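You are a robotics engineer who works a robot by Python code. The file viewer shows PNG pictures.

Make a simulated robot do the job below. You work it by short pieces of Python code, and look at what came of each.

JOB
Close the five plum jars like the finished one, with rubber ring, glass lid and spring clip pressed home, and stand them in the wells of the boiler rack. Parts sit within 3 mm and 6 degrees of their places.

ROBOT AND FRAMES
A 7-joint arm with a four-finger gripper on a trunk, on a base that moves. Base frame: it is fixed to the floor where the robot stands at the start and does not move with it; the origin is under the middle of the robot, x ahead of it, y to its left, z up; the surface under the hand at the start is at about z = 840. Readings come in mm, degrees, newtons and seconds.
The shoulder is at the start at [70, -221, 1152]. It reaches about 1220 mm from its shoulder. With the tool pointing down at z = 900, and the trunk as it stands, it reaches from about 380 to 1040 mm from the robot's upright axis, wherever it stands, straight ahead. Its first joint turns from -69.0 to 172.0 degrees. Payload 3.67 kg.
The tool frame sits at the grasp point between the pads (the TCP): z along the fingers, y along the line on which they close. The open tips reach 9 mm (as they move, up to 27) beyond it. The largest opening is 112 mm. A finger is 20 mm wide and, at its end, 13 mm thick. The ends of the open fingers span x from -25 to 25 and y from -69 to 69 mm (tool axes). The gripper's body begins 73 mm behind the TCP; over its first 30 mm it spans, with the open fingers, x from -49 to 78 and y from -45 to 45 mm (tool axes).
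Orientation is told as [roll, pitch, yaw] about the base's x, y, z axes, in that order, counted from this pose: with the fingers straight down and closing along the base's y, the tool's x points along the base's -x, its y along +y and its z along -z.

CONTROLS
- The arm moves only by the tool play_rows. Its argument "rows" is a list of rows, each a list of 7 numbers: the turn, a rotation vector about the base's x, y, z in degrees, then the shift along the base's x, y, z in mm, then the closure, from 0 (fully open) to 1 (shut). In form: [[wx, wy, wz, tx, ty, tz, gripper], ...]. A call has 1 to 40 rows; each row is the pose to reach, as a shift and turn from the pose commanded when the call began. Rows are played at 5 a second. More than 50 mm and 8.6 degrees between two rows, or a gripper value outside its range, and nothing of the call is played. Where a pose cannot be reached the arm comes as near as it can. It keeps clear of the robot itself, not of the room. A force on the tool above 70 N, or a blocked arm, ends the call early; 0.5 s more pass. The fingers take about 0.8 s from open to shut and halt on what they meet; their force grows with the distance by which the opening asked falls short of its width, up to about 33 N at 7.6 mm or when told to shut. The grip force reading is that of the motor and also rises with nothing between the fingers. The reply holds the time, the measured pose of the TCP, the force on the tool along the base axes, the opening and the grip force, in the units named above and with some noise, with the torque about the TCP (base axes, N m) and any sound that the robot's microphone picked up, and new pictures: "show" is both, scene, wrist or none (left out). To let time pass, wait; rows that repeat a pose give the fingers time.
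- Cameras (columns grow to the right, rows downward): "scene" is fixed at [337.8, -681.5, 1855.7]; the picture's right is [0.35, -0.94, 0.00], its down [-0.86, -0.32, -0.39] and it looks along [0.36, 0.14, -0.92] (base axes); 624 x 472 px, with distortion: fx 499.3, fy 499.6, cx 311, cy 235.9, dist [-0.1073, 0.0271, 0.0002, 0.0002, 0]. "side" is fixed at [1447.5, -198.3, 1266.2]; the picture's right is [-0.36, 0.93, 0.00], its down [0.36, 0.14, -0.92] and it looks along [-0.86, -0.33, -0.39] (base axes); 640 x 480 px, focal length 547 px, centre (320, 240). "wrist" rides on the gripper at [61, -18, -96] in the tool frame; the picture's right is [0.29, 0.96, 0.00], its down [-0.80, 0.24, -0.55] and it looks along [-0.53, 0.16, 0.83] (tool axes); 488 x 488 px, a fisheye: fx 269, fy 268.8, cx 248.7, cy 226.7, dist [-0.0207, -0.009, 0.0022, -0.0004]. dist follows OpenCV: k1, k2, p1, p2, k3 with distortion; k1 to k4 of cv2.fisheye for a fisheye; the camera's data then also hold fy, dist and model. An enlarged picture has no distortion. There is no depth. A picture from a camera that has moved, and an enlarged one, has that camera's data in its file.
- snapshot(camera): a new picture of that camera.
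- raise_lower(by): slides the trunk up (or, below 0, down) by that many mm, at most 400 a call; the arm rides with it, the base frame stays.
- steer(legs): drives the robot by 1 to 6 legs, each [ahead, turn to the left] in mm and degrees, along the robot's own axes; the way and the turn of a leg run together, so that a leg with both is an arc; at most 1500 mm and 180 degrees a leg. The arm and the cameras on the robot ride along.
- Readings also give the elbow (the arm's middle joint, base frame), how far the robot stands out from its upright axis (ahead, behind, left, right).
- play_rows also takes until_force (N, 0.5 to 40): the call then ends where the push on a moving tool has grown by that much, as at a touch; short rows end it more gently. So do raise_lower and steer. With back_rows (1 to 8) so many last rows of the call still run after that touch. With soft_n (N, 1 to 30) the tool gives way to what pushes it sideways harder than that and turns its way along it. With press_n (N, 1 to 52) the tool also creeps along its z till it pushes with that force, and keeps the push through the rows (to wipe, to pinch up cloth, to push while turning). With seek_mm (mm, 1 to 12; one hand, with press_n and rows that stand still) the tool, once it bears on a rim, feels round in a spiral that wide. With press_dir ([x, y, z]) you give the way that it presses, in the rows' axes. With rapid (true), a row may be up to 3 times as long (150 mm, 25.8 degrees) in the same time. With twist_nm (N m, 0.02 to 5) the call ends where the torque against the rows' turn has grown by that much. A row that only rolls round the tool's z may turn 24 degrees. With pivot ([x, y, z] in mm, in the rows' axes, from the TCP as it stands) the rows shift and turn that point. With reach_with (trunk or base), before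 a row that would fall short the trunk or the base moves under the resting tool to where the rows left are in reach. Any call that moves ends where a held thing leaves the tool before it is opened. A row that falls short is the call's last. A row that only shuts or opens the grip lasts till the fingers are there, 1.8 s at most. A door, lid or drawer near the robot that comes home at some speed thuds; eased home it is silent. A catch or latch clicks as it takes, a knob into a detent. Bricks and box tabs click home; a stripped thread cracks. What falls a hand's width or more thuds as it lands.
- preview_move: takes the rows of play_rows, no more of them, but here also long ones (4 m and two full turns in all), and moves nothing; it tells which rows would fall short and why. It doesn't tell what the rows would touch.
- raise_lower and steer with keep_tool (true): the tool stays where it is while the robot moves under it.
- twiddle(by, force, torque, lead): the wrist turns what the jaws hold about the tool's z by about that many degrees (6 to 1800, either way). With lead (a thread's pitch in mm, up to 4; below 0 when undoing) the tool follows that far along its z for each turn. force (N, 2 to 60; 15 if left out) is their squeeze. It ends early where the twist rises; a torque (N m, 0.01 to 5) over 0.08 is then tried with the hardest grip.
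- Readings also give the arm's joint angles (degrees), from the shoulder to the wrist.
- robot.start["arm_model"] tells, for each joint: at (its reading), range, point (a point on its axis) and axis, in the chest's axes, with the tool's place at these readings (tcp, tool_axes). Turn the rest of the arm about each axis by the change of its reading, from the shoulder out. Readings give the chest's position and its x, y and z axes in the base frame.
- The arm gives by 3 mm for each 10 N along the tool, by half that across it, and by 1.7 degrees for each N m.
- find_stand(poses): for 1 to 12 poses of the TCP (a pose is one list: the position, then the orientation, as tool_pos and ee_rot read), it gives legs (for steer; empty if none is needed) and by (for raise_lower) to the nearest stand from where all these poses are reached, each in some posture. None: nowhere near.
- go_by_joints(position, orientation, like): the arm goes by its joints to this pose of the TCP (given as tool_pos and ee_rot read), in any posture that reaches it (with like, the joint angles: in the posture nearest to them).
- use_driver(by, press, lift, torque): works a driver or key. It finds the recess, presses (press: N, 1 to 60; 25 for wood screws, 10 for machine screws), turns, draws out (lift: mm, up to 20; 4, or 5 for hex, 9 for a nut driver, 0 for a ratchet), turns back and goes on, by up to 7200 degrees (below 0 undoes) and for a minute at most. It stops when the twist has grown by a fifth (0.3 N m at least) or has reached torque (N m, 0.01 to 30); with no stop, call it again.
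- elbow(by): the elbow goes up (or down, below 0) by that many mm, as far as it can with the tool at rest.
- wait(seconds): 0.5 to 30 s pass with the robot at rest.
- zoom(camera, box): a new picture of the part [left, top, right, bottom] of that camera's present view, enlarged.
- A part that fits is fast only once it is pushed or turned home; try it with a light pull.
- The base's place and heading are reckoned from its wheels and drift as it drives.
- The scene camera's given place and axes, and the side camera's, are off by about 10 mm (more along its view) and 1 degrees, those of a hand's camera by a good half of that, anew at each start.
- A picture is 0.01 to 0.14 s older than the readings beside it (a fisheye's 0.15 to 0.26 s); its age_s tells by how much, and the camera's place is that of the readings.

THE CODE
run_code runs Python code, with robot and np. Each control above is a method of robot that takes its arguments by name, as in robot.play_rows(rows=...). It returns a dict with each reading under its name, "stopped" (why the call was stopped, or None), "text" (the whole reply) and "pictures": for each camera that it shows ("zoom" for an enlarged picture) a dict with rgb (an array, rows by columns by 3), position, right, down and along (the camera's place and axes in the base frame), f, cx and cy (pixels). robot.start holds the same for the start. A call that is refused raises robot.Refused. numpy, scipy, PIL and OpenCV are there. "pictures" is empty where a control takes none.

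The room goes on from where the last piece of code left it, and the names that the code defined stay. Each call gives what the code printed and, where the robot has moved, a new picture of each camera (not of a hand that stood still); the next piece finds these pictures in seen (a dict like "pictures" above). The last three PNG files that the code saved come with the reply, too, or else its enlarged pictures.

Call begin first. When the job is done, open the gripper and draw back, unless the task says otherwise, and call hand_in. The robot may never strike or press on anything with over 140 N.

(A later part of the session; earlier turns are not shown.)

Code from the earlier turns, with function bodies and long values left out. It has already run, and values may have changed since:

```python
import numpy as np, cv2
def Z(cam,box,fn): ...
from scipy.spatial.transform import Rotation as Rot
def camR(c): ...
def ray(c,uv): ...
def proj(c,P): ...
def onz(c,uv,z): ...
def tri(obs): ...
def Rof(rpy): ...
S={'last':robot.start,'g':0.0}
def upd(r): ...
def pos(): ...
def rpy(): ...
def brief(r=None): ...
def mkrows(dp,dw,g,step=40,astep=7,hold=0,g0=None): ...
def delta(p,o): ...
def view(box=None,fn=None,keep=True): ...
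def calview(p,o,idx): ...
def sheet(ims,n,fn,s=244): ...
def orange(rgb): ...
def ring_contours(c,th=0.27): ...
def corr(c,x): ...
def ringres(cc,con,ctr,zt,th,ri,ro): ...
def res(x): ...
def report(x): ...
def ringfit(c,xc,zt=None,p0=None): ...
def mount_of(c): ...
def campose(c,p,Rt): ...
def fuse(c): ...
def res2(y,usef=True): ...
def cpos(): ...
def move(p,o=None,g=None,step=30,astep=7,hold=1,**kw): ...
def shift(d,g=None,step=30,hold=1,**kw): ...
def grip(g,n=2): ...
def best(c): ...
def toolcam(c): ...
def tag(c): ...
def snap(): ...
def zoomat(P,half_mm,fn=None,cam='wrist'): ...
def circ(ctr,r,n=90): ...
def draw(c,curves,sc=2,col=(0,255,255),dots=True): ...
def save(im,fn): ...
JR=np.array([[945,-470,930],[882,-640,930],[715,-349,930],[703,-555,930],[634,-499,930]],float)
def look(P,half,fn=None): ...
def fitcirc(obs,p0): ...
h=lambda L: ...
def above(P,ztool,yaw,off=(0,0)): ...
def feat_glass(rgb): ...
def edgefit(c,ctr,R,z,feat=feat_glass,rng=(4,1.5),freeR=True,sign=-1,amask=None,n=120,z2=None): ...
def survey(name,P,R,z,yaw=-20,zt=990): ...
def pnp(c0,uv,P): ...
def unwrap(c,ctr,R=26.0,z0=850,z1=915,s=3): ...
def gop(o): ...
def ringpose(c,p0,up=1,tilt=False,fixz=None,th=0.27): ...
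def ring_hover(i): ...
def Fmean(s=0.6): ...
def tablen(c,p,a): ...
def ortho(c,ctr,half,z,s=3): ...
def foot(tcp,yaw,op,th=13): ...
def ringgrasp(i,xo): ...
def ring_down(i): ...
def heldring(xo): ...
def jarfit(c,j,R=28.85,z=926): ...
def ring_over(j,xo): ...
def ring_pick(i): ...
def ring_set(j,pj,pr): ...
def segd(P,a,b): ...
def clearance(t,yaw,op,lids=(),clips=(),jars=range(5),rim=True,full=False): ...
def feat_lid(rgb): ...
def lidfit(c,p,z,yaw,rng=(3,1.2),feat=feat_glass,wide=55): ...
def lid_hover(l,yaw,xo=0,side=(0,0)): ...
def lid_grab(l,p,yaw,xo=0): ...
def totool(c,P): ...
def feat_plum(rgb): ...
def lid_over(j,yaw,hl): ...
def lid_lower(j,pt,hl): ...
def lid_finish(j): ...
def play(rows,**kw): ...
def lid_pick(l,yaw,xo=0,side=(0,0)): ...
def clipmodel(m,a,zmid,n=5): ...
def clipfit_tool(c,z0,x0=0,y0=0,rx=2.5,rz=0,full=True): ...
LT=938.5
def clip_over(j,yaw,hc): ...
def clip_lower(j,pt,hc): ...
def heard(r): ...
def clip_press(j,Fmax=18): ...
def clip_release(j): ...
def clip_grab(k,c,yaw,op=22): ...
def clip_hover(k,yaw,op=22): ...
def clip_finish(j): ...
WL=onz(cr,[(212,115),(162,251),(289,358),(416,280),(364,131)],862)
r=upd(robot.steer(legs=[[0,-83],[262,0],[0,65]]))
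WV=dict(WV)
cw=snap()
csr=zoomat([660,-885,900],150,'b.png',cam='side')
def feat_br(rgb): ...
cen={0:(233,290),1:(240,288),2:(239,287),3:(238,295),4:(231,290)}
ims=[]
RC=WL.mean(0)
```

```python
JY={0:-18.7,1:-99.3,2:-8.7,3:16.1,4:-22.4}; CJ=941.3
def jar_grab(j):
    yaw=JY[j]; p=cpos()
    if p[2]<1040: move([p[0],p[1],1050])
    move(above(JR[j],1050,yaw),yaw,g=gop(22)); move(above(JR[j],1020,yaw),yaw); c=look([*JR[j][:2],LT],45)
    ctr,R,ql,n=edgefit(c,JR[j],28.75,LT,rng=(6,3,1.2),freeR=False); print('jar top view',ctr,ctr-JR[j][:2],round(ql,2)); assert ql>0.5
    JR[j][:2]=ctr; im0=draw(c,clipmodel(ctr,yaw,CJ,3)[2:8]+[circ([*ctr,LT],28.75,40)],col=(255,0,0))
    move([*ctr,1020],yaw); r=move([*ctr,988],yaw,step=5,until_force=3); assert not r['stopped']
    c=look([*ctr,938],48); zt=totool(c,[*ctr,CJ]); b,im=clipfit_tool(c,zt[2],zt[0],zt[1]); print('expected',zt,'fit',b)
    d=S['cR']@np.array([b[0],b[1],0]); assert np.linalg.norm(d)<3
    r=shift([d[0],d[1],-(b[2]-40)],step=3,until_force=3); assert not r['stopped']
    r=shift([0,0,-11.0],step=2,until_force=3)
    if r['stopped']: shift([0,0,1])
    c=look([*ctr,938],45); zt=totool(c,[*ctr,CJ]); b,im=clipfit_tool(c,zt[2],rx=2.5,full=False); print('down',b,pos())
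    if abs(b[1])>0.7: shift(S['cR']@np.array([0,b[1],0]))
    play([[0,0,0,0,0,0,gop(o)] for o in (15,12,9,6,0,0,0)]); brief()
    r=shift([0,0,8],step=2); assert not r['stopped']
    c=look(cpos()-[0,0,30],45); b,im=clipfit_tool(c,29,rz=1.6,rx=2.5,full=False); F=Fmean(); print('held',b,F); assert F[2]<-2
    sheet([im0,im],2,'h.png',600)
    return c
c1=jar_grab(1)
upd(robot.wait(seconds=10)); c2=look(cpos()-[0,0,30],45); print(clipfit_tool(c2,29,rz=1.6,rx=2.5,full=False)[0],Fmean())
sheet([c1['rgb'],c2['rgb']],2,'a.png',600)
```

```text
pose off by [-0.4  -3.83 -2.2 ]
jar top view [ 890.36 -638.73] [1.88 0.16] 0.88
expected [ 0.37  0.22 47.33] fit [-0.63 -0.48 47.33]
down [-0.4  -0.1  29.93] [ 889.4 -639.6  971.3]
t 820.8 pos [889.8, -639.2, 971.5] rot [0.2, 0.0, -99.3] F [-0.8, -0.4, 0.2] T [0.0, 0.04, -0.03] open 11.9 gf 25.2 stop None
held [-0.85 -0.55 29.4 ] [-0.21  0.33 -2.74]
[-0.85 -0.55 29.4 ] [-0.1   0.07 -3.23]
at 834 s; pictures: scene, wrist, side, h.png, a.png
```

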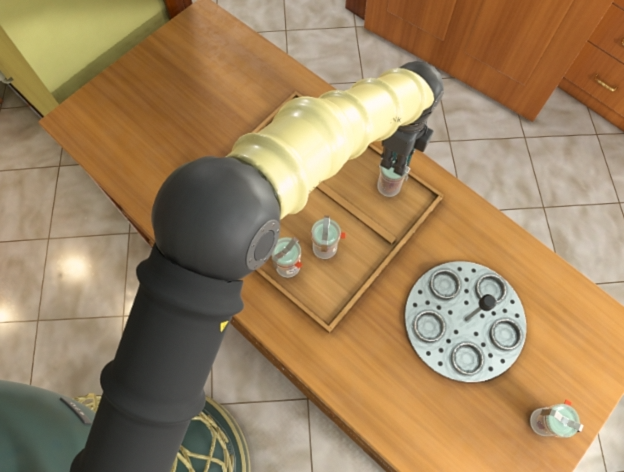

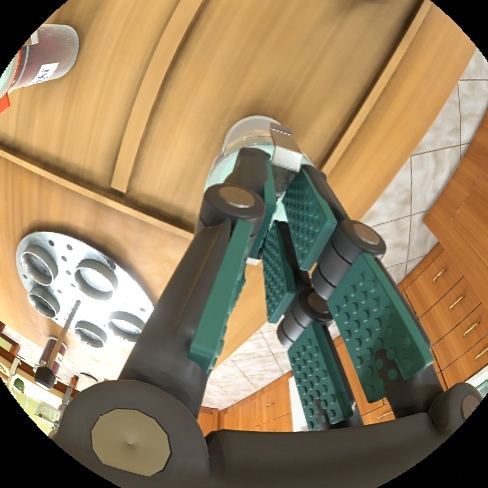

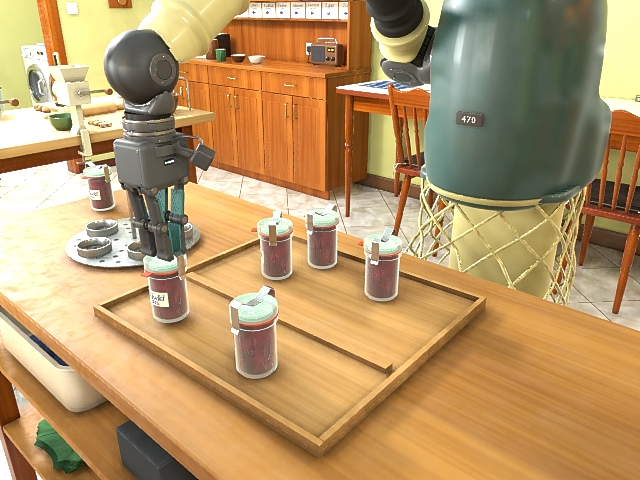

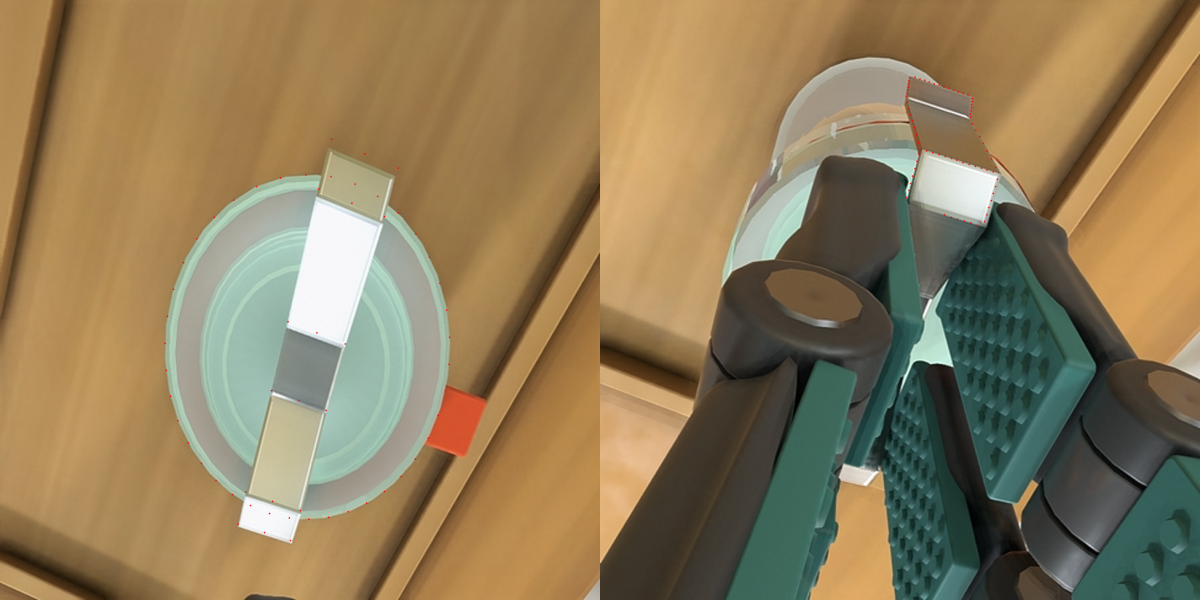

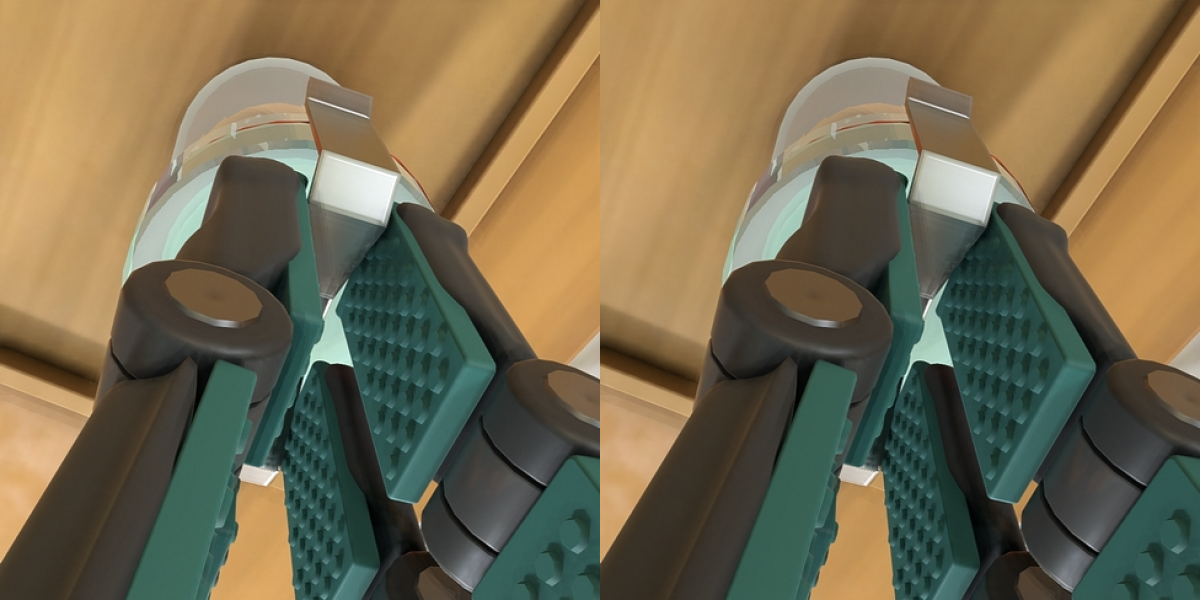

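```python
def glide(p,yaw=None,vmax=22):
    o=S['o'] if yaw is None else [0,0,yaw]; S['o']=o
    dp=np.array(p,float)-S['cp']; dw=Rot.from_matrix(Rof(o)@S['cR'].T).as_rotvec(degrees=True)
    n=int(min(38,max(4,np.ceil(1.57*np.linalg.norm(dp)/vmax),np.ceil(1.57*np.linalg.norm(dw)/5))))
    s=0.5-0.5*np.cos(np.pi*np.arange(1,n+1)/n); rows=[[*(dw*k),*(dp*k),S['g']] for k in s]
    r=play(rows+[rows[-1]]); assert not r['stopped'],r['stopped']
    if heard(r): print(heard(r))
    return r
def basefit(c):
    P=c['position']; tc=toolcam(c); w=np.array(P)+(camR(tc)@(np.array([0,0,122.5])-tc['position']))@camR(c)
    az=np.degrees(np.arctan2(*(P-w)[[1,0]]))
    ctr,_,ql,n=edgefit(c,w,25.85,w[2],rng=(4,1.2),freeR=False,amask=lambda a:abs((a-az+10+180)%360-180)<55,n=240)
    q=np.r_[ctr,w[2]]; return totool(c,q),q,ql
def jar_over(j,w,via,zc=1020):
    yaw=JY[j]; Rt=Rof([0,0,yaw])
    p=cpos(); glide([p[0],p[1],p[2]+25]); c=look(cpos()-[0,0,100],45); hb,q,ql=basefit(c); print('base in tool',hb,round(ql,2))
    glide([p[0],p[1],zc])
    for v in via: glide([*v,zc])
    t=WL[w]-Rt@[hb[0],hb[1],0]
    glide([t[0],t[1],zc]); glide([t[0],t[1],997]); upd(robot.wait(seconds=0.7))
    c=look(WL[w]+[0,0,5],42); az=np.degrees(np.arctan2(*(c['position']-WL[w])[[1,0]]))
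    ctr,R,qq,n=edgefit(c,WL[w],30.1,864,feat=feat_br,rng=(2.2,1.0),freeR=False,amask=lambda a:abs((a-az+10+180)%360-180)<55,n=240)
    wt=totool(c,[*ctr,864]); print('well in tool',wt,round(qq,2),'world',ctr-WL[w][:2],Fmean())
    tc=toolcam(c); im=draw(tc,[circ(wt,30.1,60)],col=(255,0,0)); c2=dict(tc); 
    for u in (proj(tc,circ(hb,25.85,60))+.5)*2-.5: cv2.circle(im,(int(u[0]),int(u[1])),1,(0,0,255),-1)
    save(im,'a.png'); zoomat(WL[w]+[0,0,10],50,'b.png',cam='side')
    return hb,wt
hb,wt=jar_over(1,4,[(810,-880)])
```

```text
base in tool [ -1.11  -0.15 122.5 ] 0.89
well in tool [ -3.32  -1.09 133.9 ] 0.97 world [-1.16 -0.27] [ 0.12  0.22 -3.29]
at 848 s; pictures: scene, wrist, side, a.png, b.png
```

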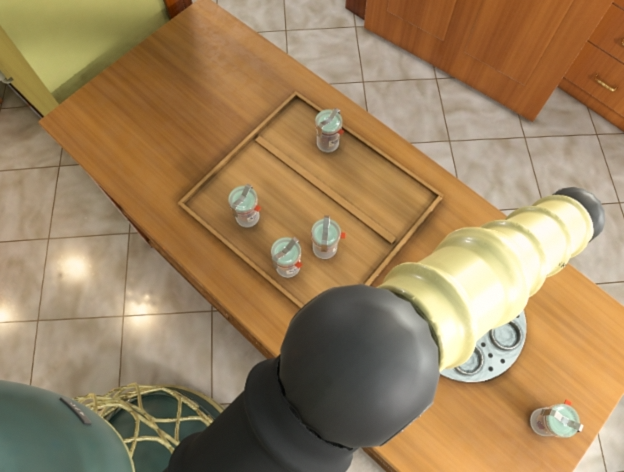

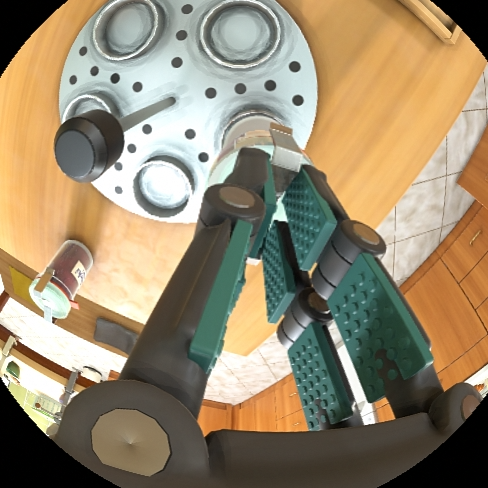

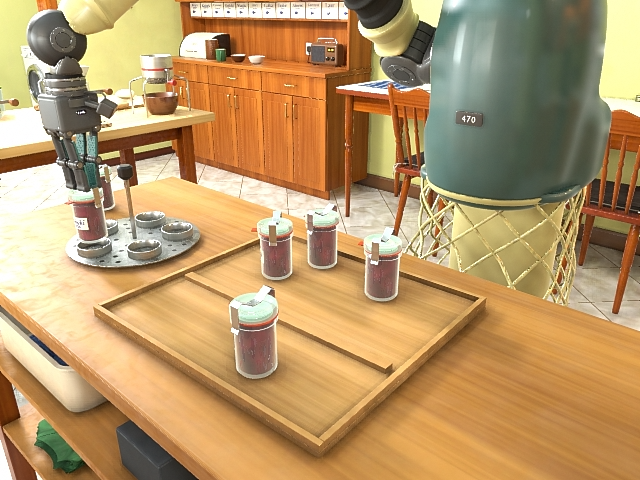

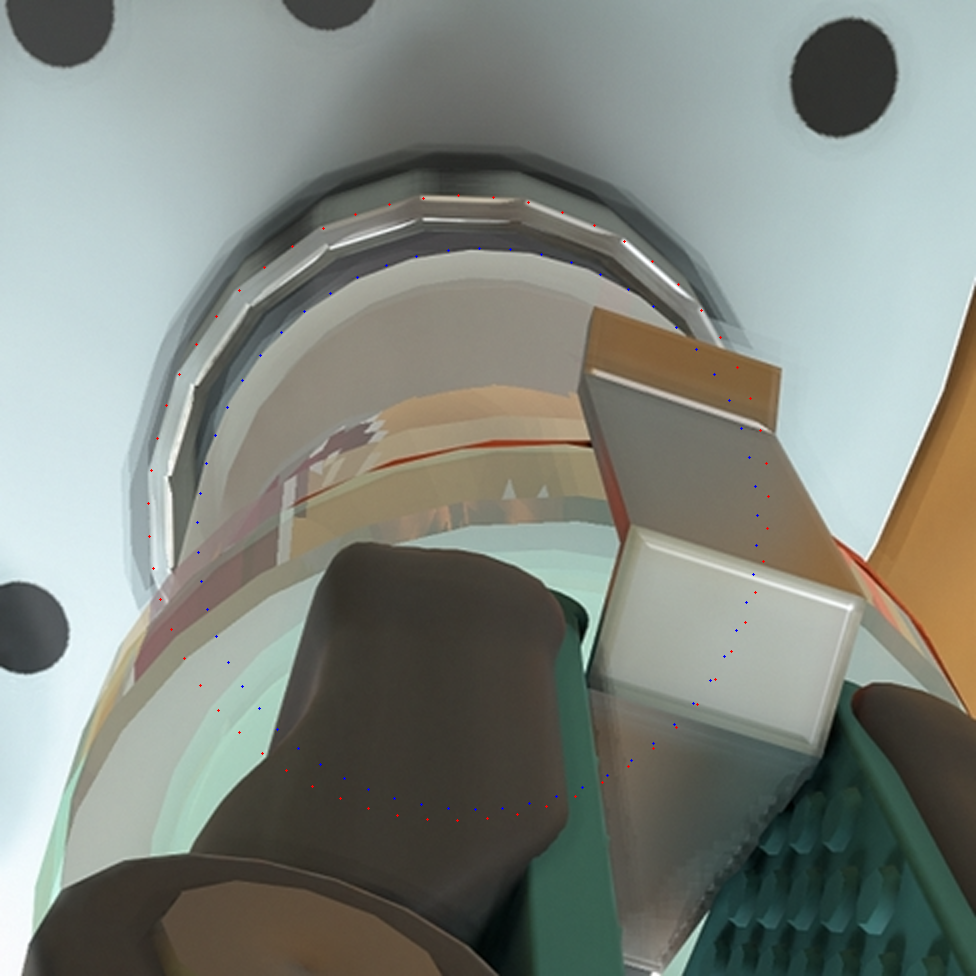

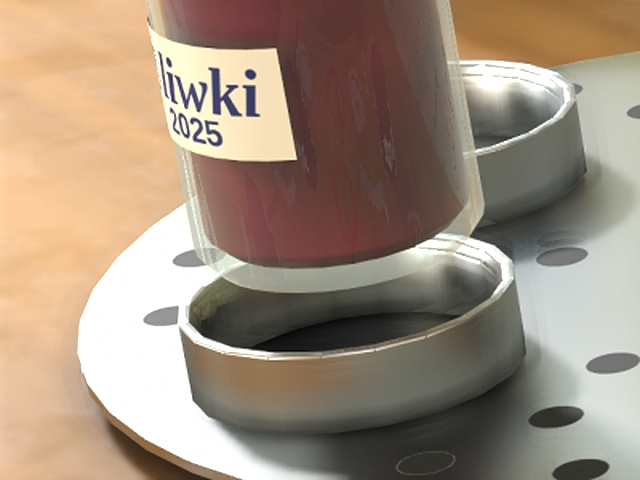

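```python
def wellrel(w):
    c=look(WL[w]+[0,0,5],42); az=np.degrees(np.arctan2(*(c['position']-WL[w])[[1,0]]))
    ctr,R,qq,n=edgefit(c,WL[w],30.1,864,feat=feat_br,rng=(2.2,1.0),freeR=False,amask=lambda a:abs((a-az+10+180)%360-180)<55,n=240)
    return totool(c,[*ctr,864]),qq
def jar_lower(w,hb,wt):
    e=np.r_[(wt-hb)[:2],0]; assert np.linalg.norm(e)<4
    d=S['cR']@e; shift([d[0],d[1],-6],step=2)
    for k in range(3):
        wt,qq=wellrel(w); e=np.r_[(wt-hb)[:2],0]; print('offset',e,round(qq,2),wt[2])
        if np.linalg.norm(e)<0.7 or qq<0.6: break
        shift(S['cR']@e*0.7)
    r=shift([0,0,-26],step=1.0,until_force=4); F=Fmean(); print('touch',pos(),F,S['last']['torque'],heard(r))
jar_lower(4,hb,wt)
c=look(WL[4]+[0,0,5],42); save(draw(c,[]),'a.png'); cs=zoomat(WL[4]+[0,0,30],70,'b.png',cam='side')
```

```text
offset [0.23 0.19 0.  ] 1.0 127.71774597570302
STOPPED: stopped in row 24: the force on the tool changed by as much as was asked; the commanded pose now lies on the row's line, as far along as the tool got
touch [ 738.8 -912.8  971.1] [ 0.34 -0.19 -0.89] [0.01, -0.01, 0.01] []
at 856 s; pictures: scene, wrist, side, a.png, b.png
```

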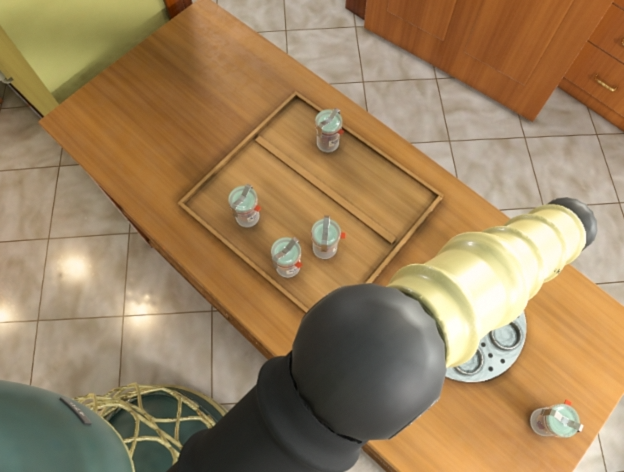

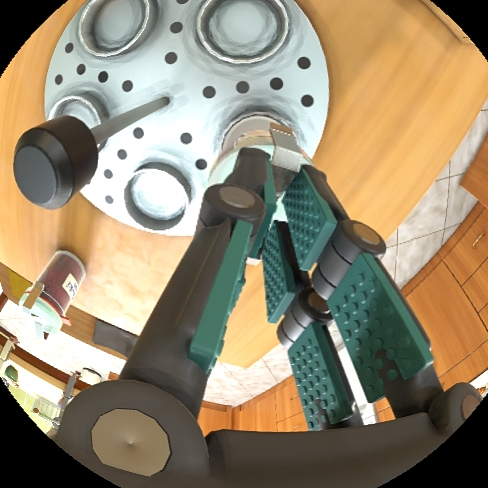

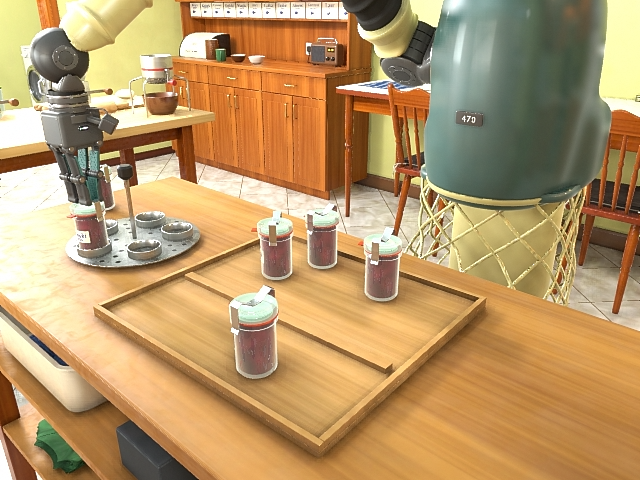

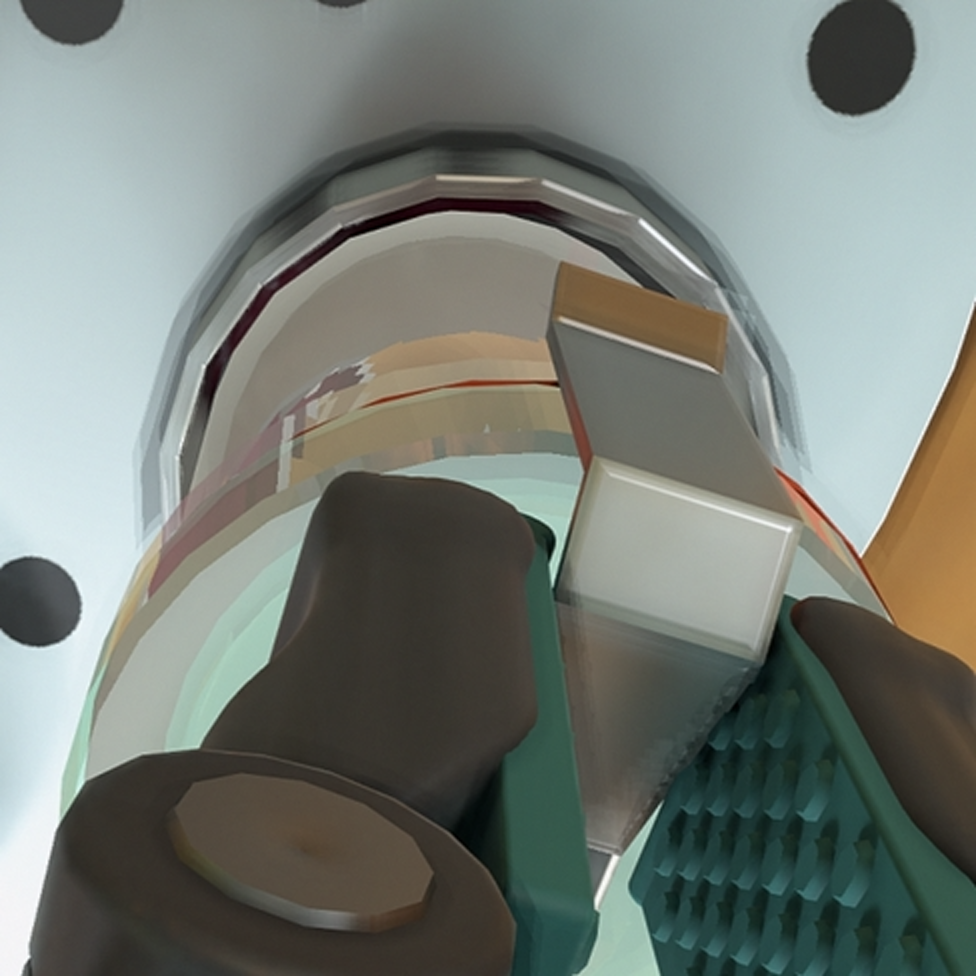

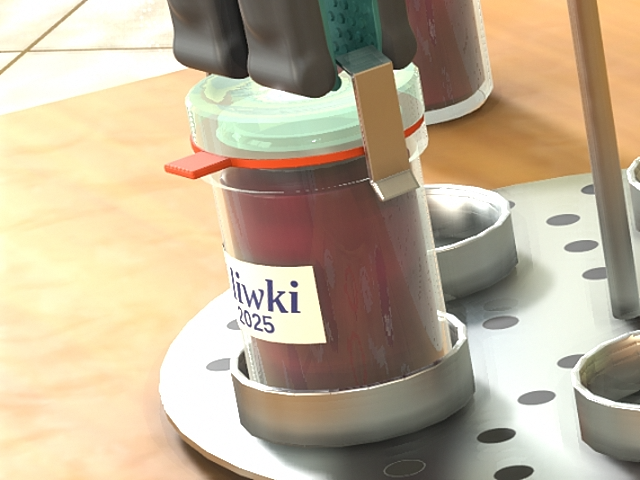

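```python
def jar_release(w):
    assert pos()[2]<974
    if Fmean()[2]<-0.6: shift([0,0,-0.8])
    play([[0,0,0,0,0,0,gop(o)] for o in (10,15,22,22)]); shift([0,0,14],step=4); p=cpos(); move([p[0],p[1],1055],step=15)
    zoomat(WL[w]+[0,0,35],75,f'w{w}.png',cam='side')
jar_release(4)
move([760,-720,1055],-50)
c1=jar_grab(3)
hb,wt=jar_over(3,3,[(600,-780),(555,-910),(625,-985)])
```

```text
jar top view [ 705.08 -558.06] [ 2.57 -1.17] 0.89
expected [ 0.33  0.46 45.67] fit [ 1.28  1.71 45.67]
down [-1.15  1.85 30.06] [ 703.4 -559.1  972.1]
t 877.7 pos [703.7, -556.2, 970.0] rot [-0.1, -0.1, 16.2] F [-0.3, -0.9, 0.3] T [-0.07, 0.01, 0.0] open 11.6 gf 19.3 stop None
held [-1.15 -0.25 28.6 ] [-0.06 -0.12 -2.7 ]
base in tool [ -1.29   0.14 122.5 ] 0.92
well in tool [ -0.12  -0.17 133.9 ] 0.86 world [-1.68 -0.46] [-0.14  0.15 -3.21]
at 896 s; pictures: scene, wrist, side, h.png, a.png, b.png
```

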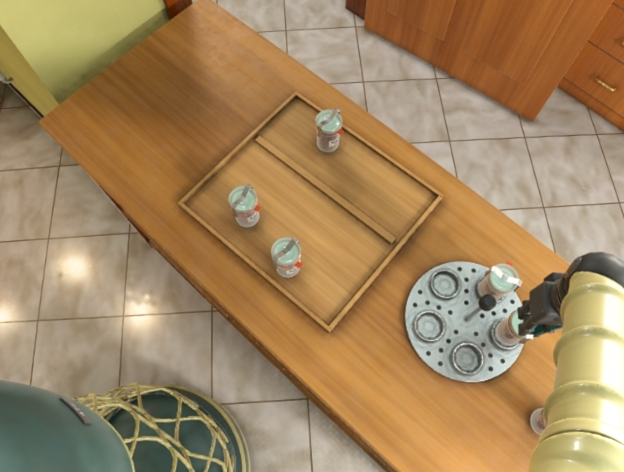

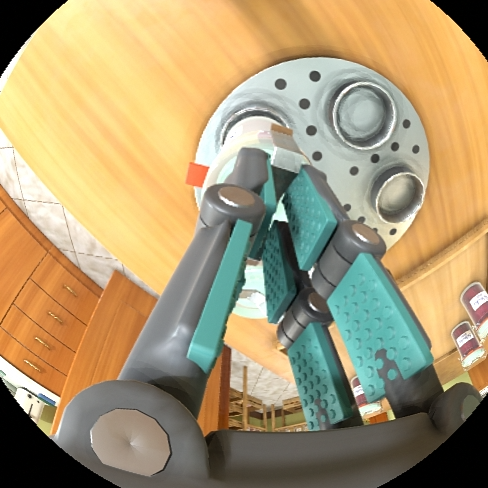

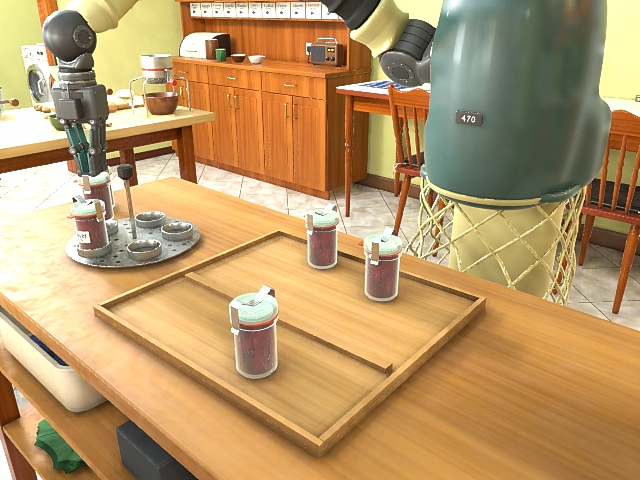

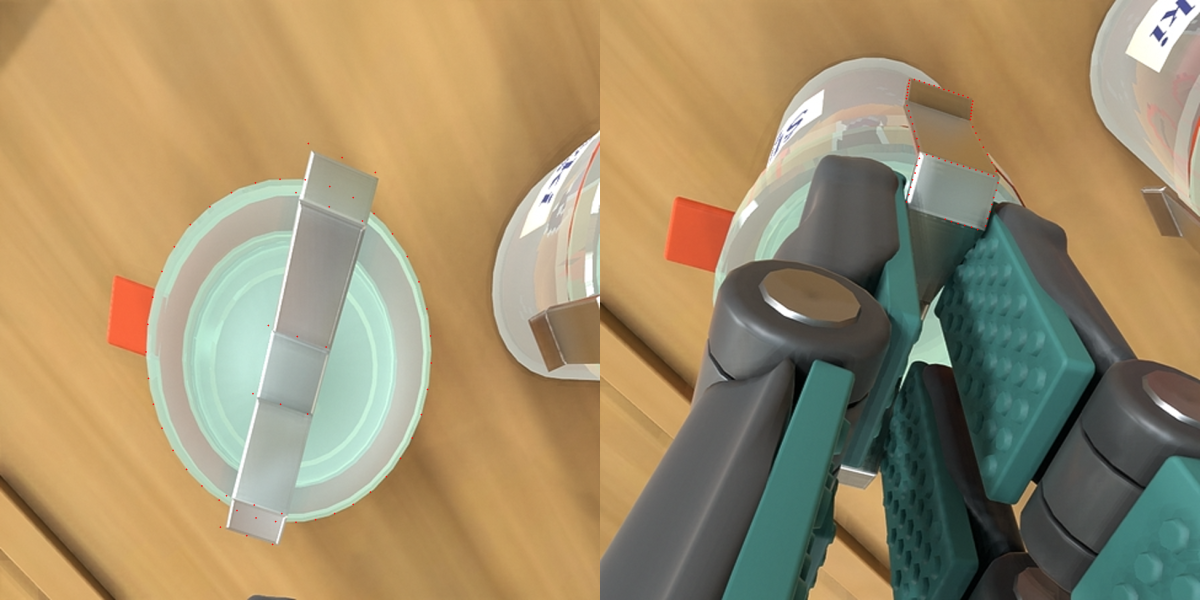

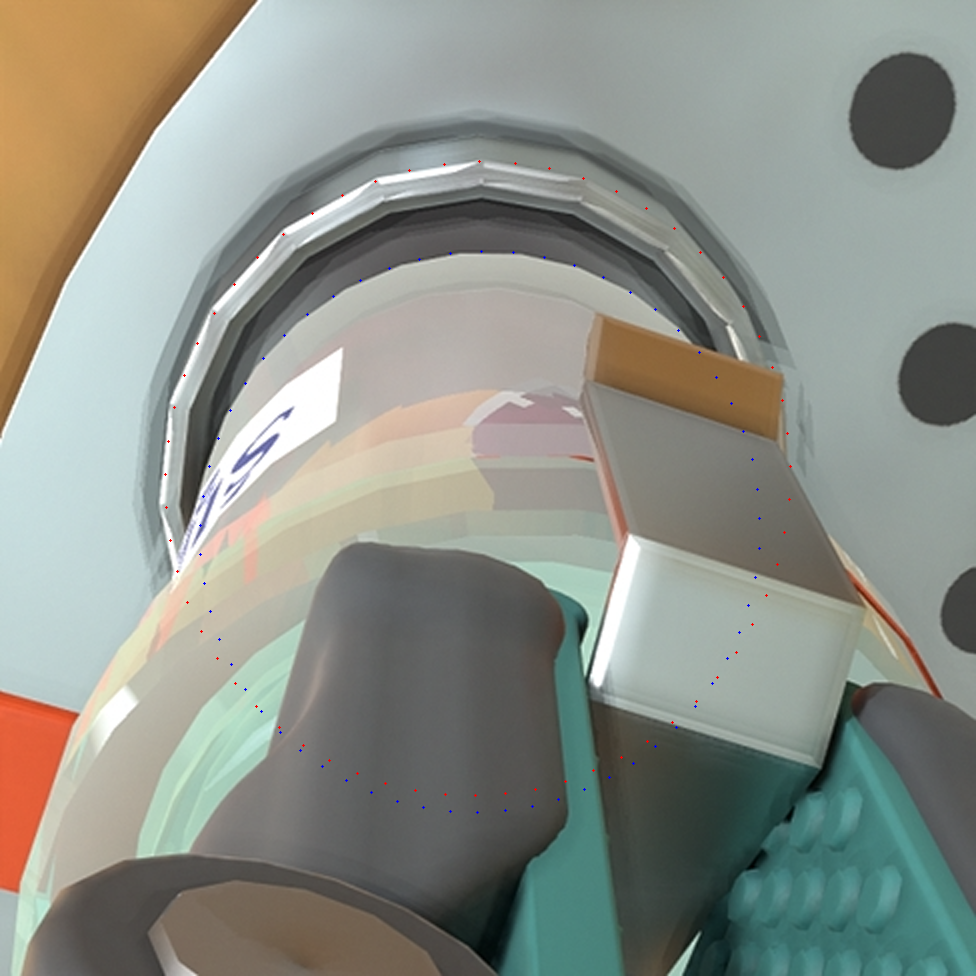

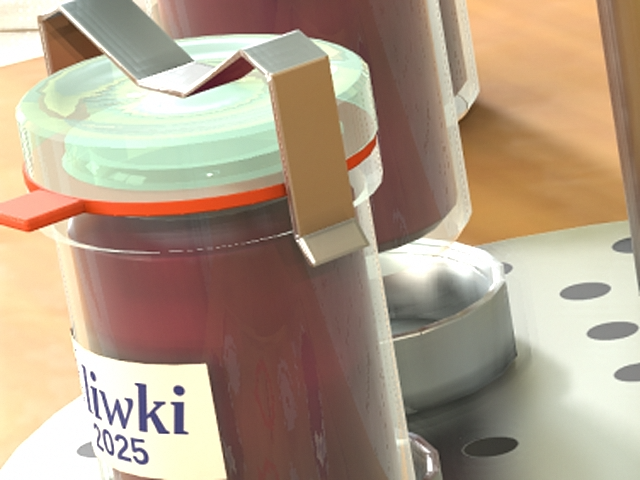

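```python
jar_lower(3,hb,wt); jar_release(3)
move([620,-700,1055],-10)
c1=jar_grab(4)
hb,wt=jar_over(4,2,[(570,-820)])
```

```text
offset [ 0.96 -0.64  0.  ] 0.86 126.81507553016712
offset [ 1.01 -0.62  0.  ] 0.86 126.8807428225551
offset [-0.03  0.35  0.  ] 0.88 127.42063328297613
STOPPED: stopped in row 24: the force on the tool changed by as much as was asked; the commanded pose now lies on the row's line, as far along as the tool got
touch [ 658.8 -965.6  971.7] [-0.11  0.48 -1.09] [-0.01, -0.02, 0.01] []
jar top view [ 638.96 -499.96] [3.47 0.08] 0.55
expected [ 0.66  0.58 47.64] fit [ 2.06  0.03 47.64]
down [ 0.2  0.8 28.4] [ 636.7 -500.9  969.3]
t 926.6 pos [636.4, -500.6, 970.4] rot [0.2, 0.2, -22.5] F [-0.2, 0.7, 0.6] T [0.04, -0.05, 0.0] open 11.9 gf 19.4 stop None
held [-0.4  -0.25 28.6 ] [-0.32 -0.21 -2.88]
base in tool [ -1.07   0.34 122.5 ] 0.9
well in tool [  0.11   0.55 133.16] 0.67 world [-0.19 -0.12] [-0.12  0.04 -3.02]
at 942 s; pictures: scene, wrist, side, h.png, a.png, b.png
```

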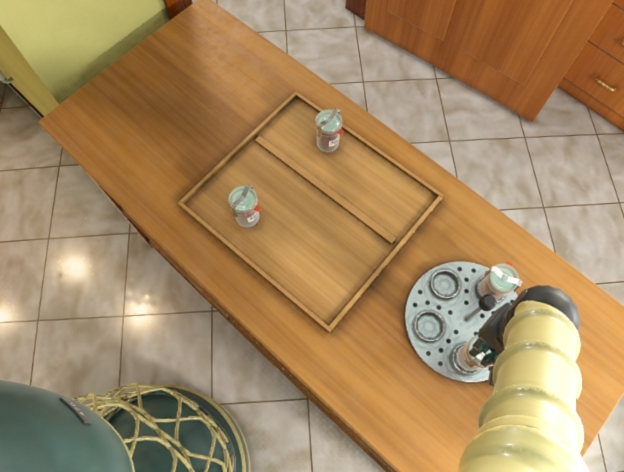

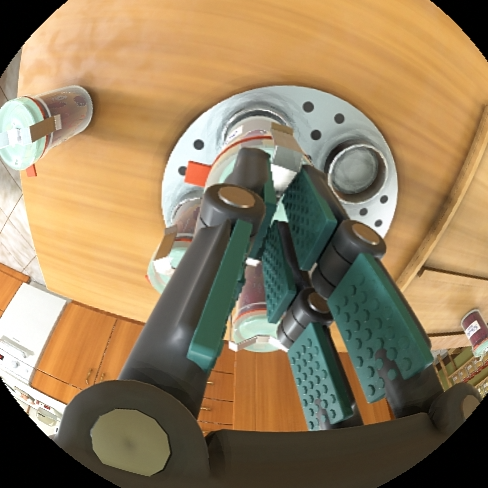

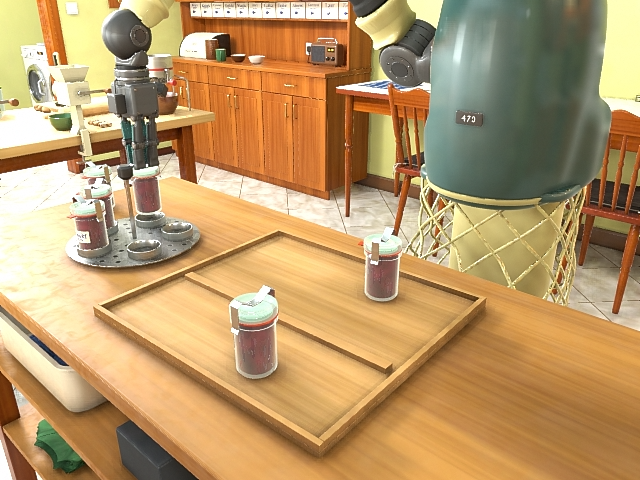

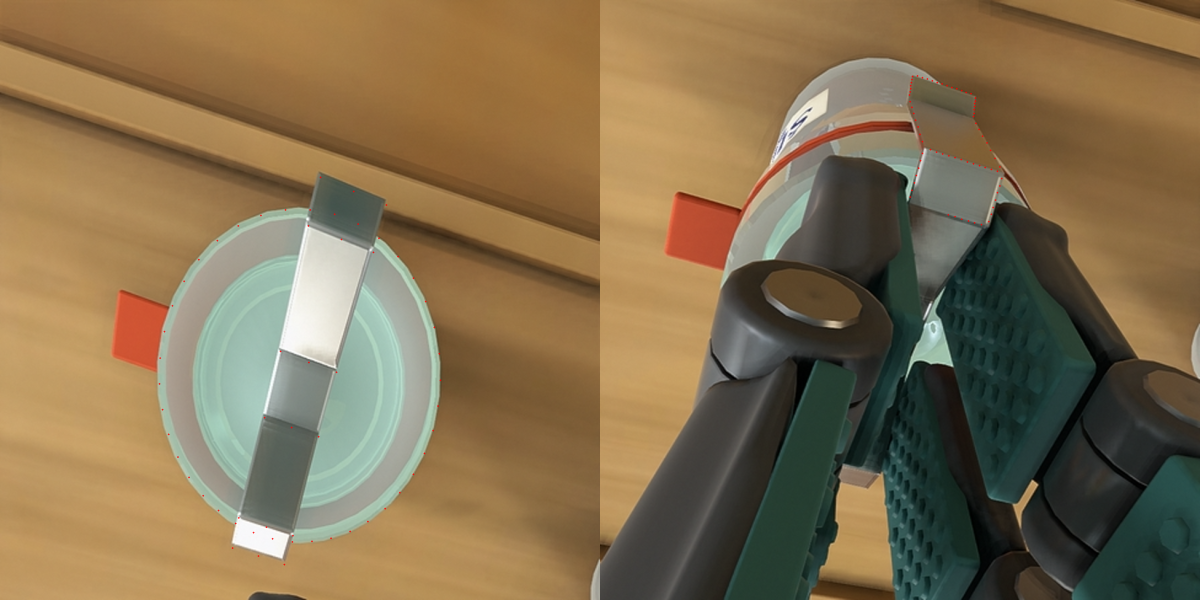

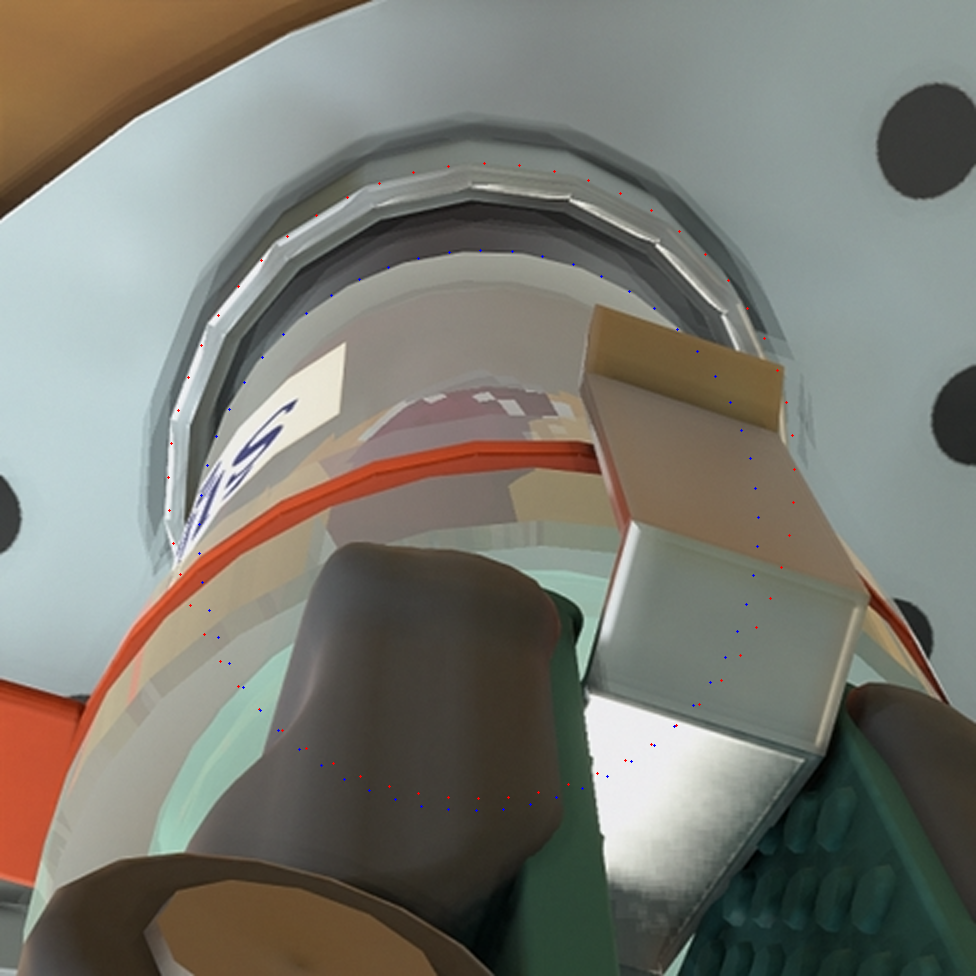

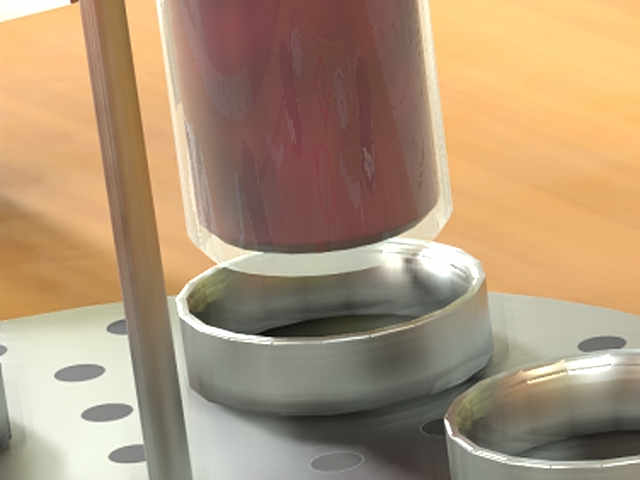

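```python
jar_lower(2,hb,wt); jar_release(2)
move([660,-600,1055],-10)
JR[2][:2]+=[2.5,-1]
c1=jar_grab(2)
hb,wt=jar_over(2,1,[(630,-740)])
```

```text
offset [0.8  0.26 0.  ] 0.64 127.1783801860683
offset [0.61 0.13 0.  ] 0.66 127.1809990890595
STOPPED: stopped in row 24: the force on the tool changed by as much as was asked; the commanded pose now lies on the row's line, as far along as the tool got
touch [ 583.9 -903.8  970.3] [ 1.14 -0.97 -1.16] [-0.16, -0.13, 0.01] []
jar top view [ 711.48 -373.56] [-0.25 -0.52] 0.9
expected [-0.75 -1.17 46.36] fit [ 0.8  -0.52 46.36]
down [ 0.2   0.2  29.93] [ 710.8 -373.5  971.4]
t 971.5 pos [711.2, -373.5, 971.1] rot [0.0, 0.0, -8.9] F [-0.5, 0.5, 0.7] T [0.0, 0.03, -0.01] open 11.9 gf 26.1 stop None
held [ 0.5  -0.25 29.  ] [ 0.33  0.1  -3.21]
base in tool [  0.1    0.62 122.5 ] 0.89
well in tool [ -0.98   0.42 133.76] 0.81 world [0.2  0.12] [-0.3   0.32 -3.29]
at 987 s; pictures: scene, wrist, side, h.png, a.png, b.png
```

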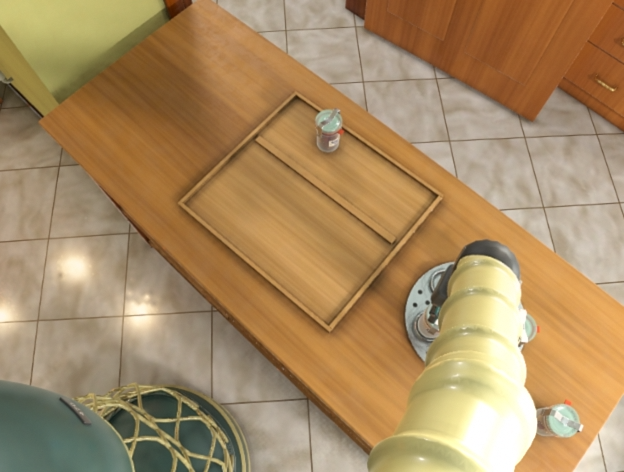

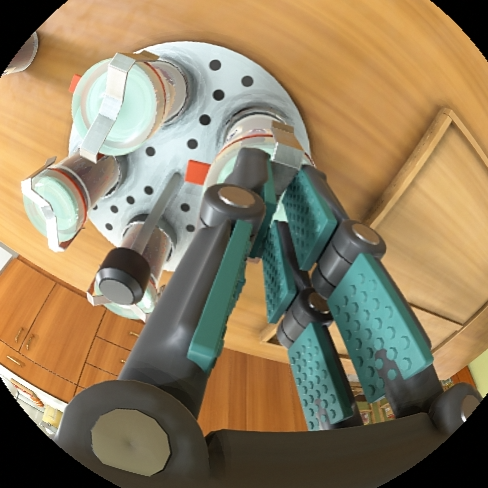

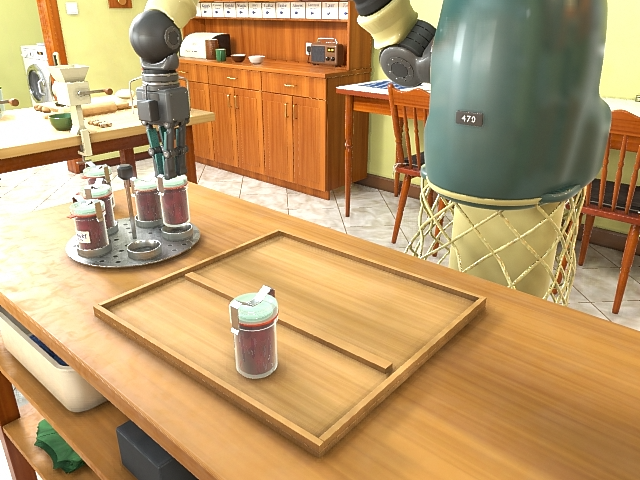

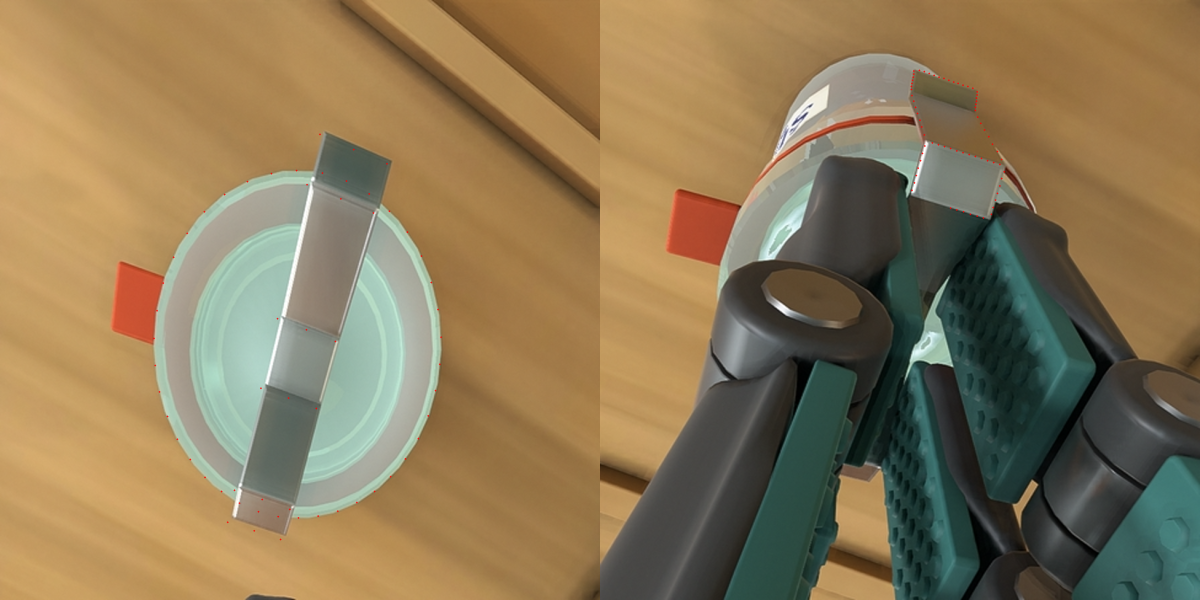

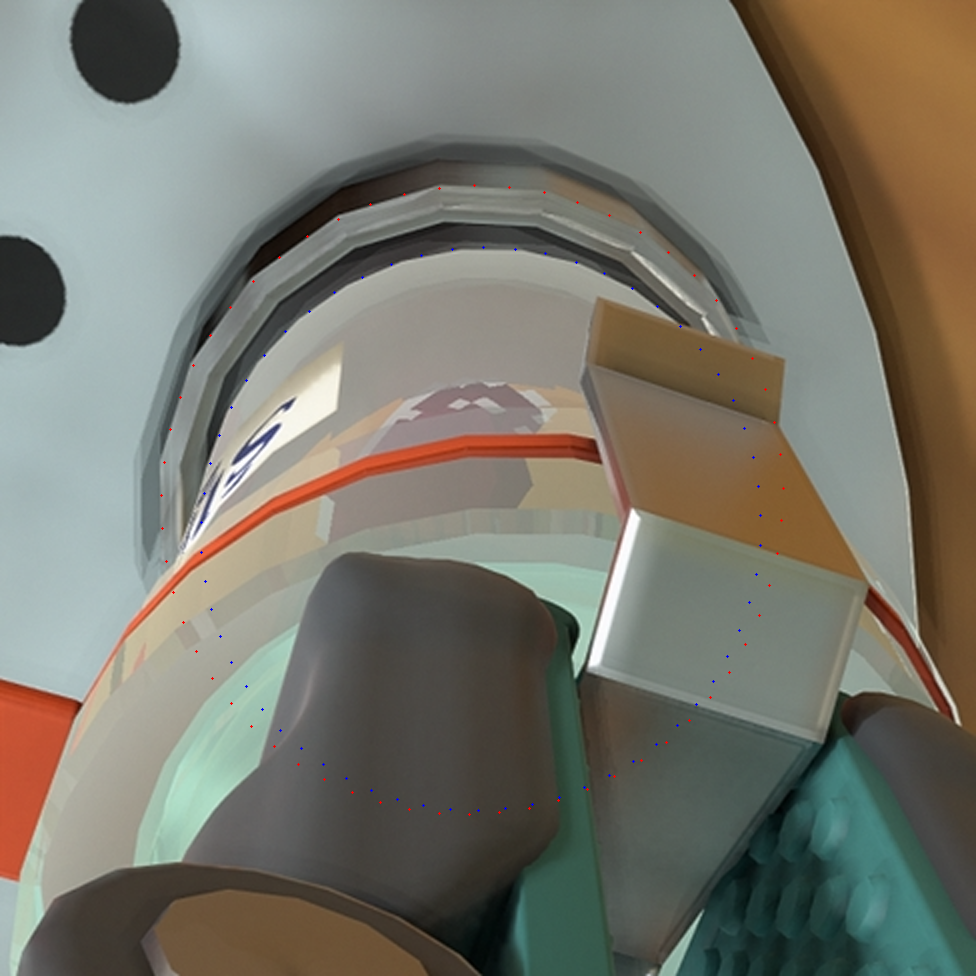

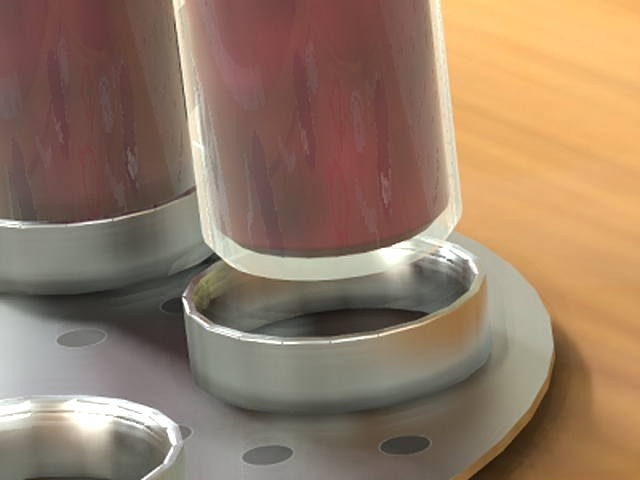

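```python
jar_lower(1,hb,wt); jar_release(1)
move([800,-600,1055],-15)
JR[0][:2]+=[2.5,0]
c1=jar_grab(0)
hb,wt=jar_over(0,0,[(760,-750)])
```

```text
offset [0.62 0.64 0.  ] 0.82 127.26438661052535
offset [0.62 0.57 0.  ] 0.82 127.23596441637318
offset [-0.4  0.2  0. ] 0.81 127.68987902050279
STOPPED: stopped in row 23: the force on the tool changed by as much as was asked; the commanded pose now lies on the row's line, as far along as the tool got
touch [ 619.8 -814.5  970.6] [-0.07 -0.05 -1.41] [-0.05, -0.03, 0.03] []
jar top view [ 952.48 -469.17] [ 0.35 -0.18] 0.92
expected [-0.64  0.16 47.27] fit [ 1.36 -1.14 47.27]
down [-0.1  -0.7  28.66] [ 951.4 -469.3  970.8]
t 1018.0 pos [951.0, -469.8, 969.6] rot [0.0, 0.3, -18.6] F [-0.7, 1.1, 1.0] T [0.0, 0.04, -0.01] open 12.2 gf 24.9 stop None
held [-0.4   0.05 30.2 ] [ 0.04  0.1  -3.11]
base in tool [ -0.8    0.59 122.5 ] 0.88
well in tool [ -1.5   -0.14 133.78] 0.68 world [ 1.42 -0.17] [ 0.08  0.19 -3.23]
at 1035 s; pictures: scene, wrist, side, h.png, a.png, b.png
```

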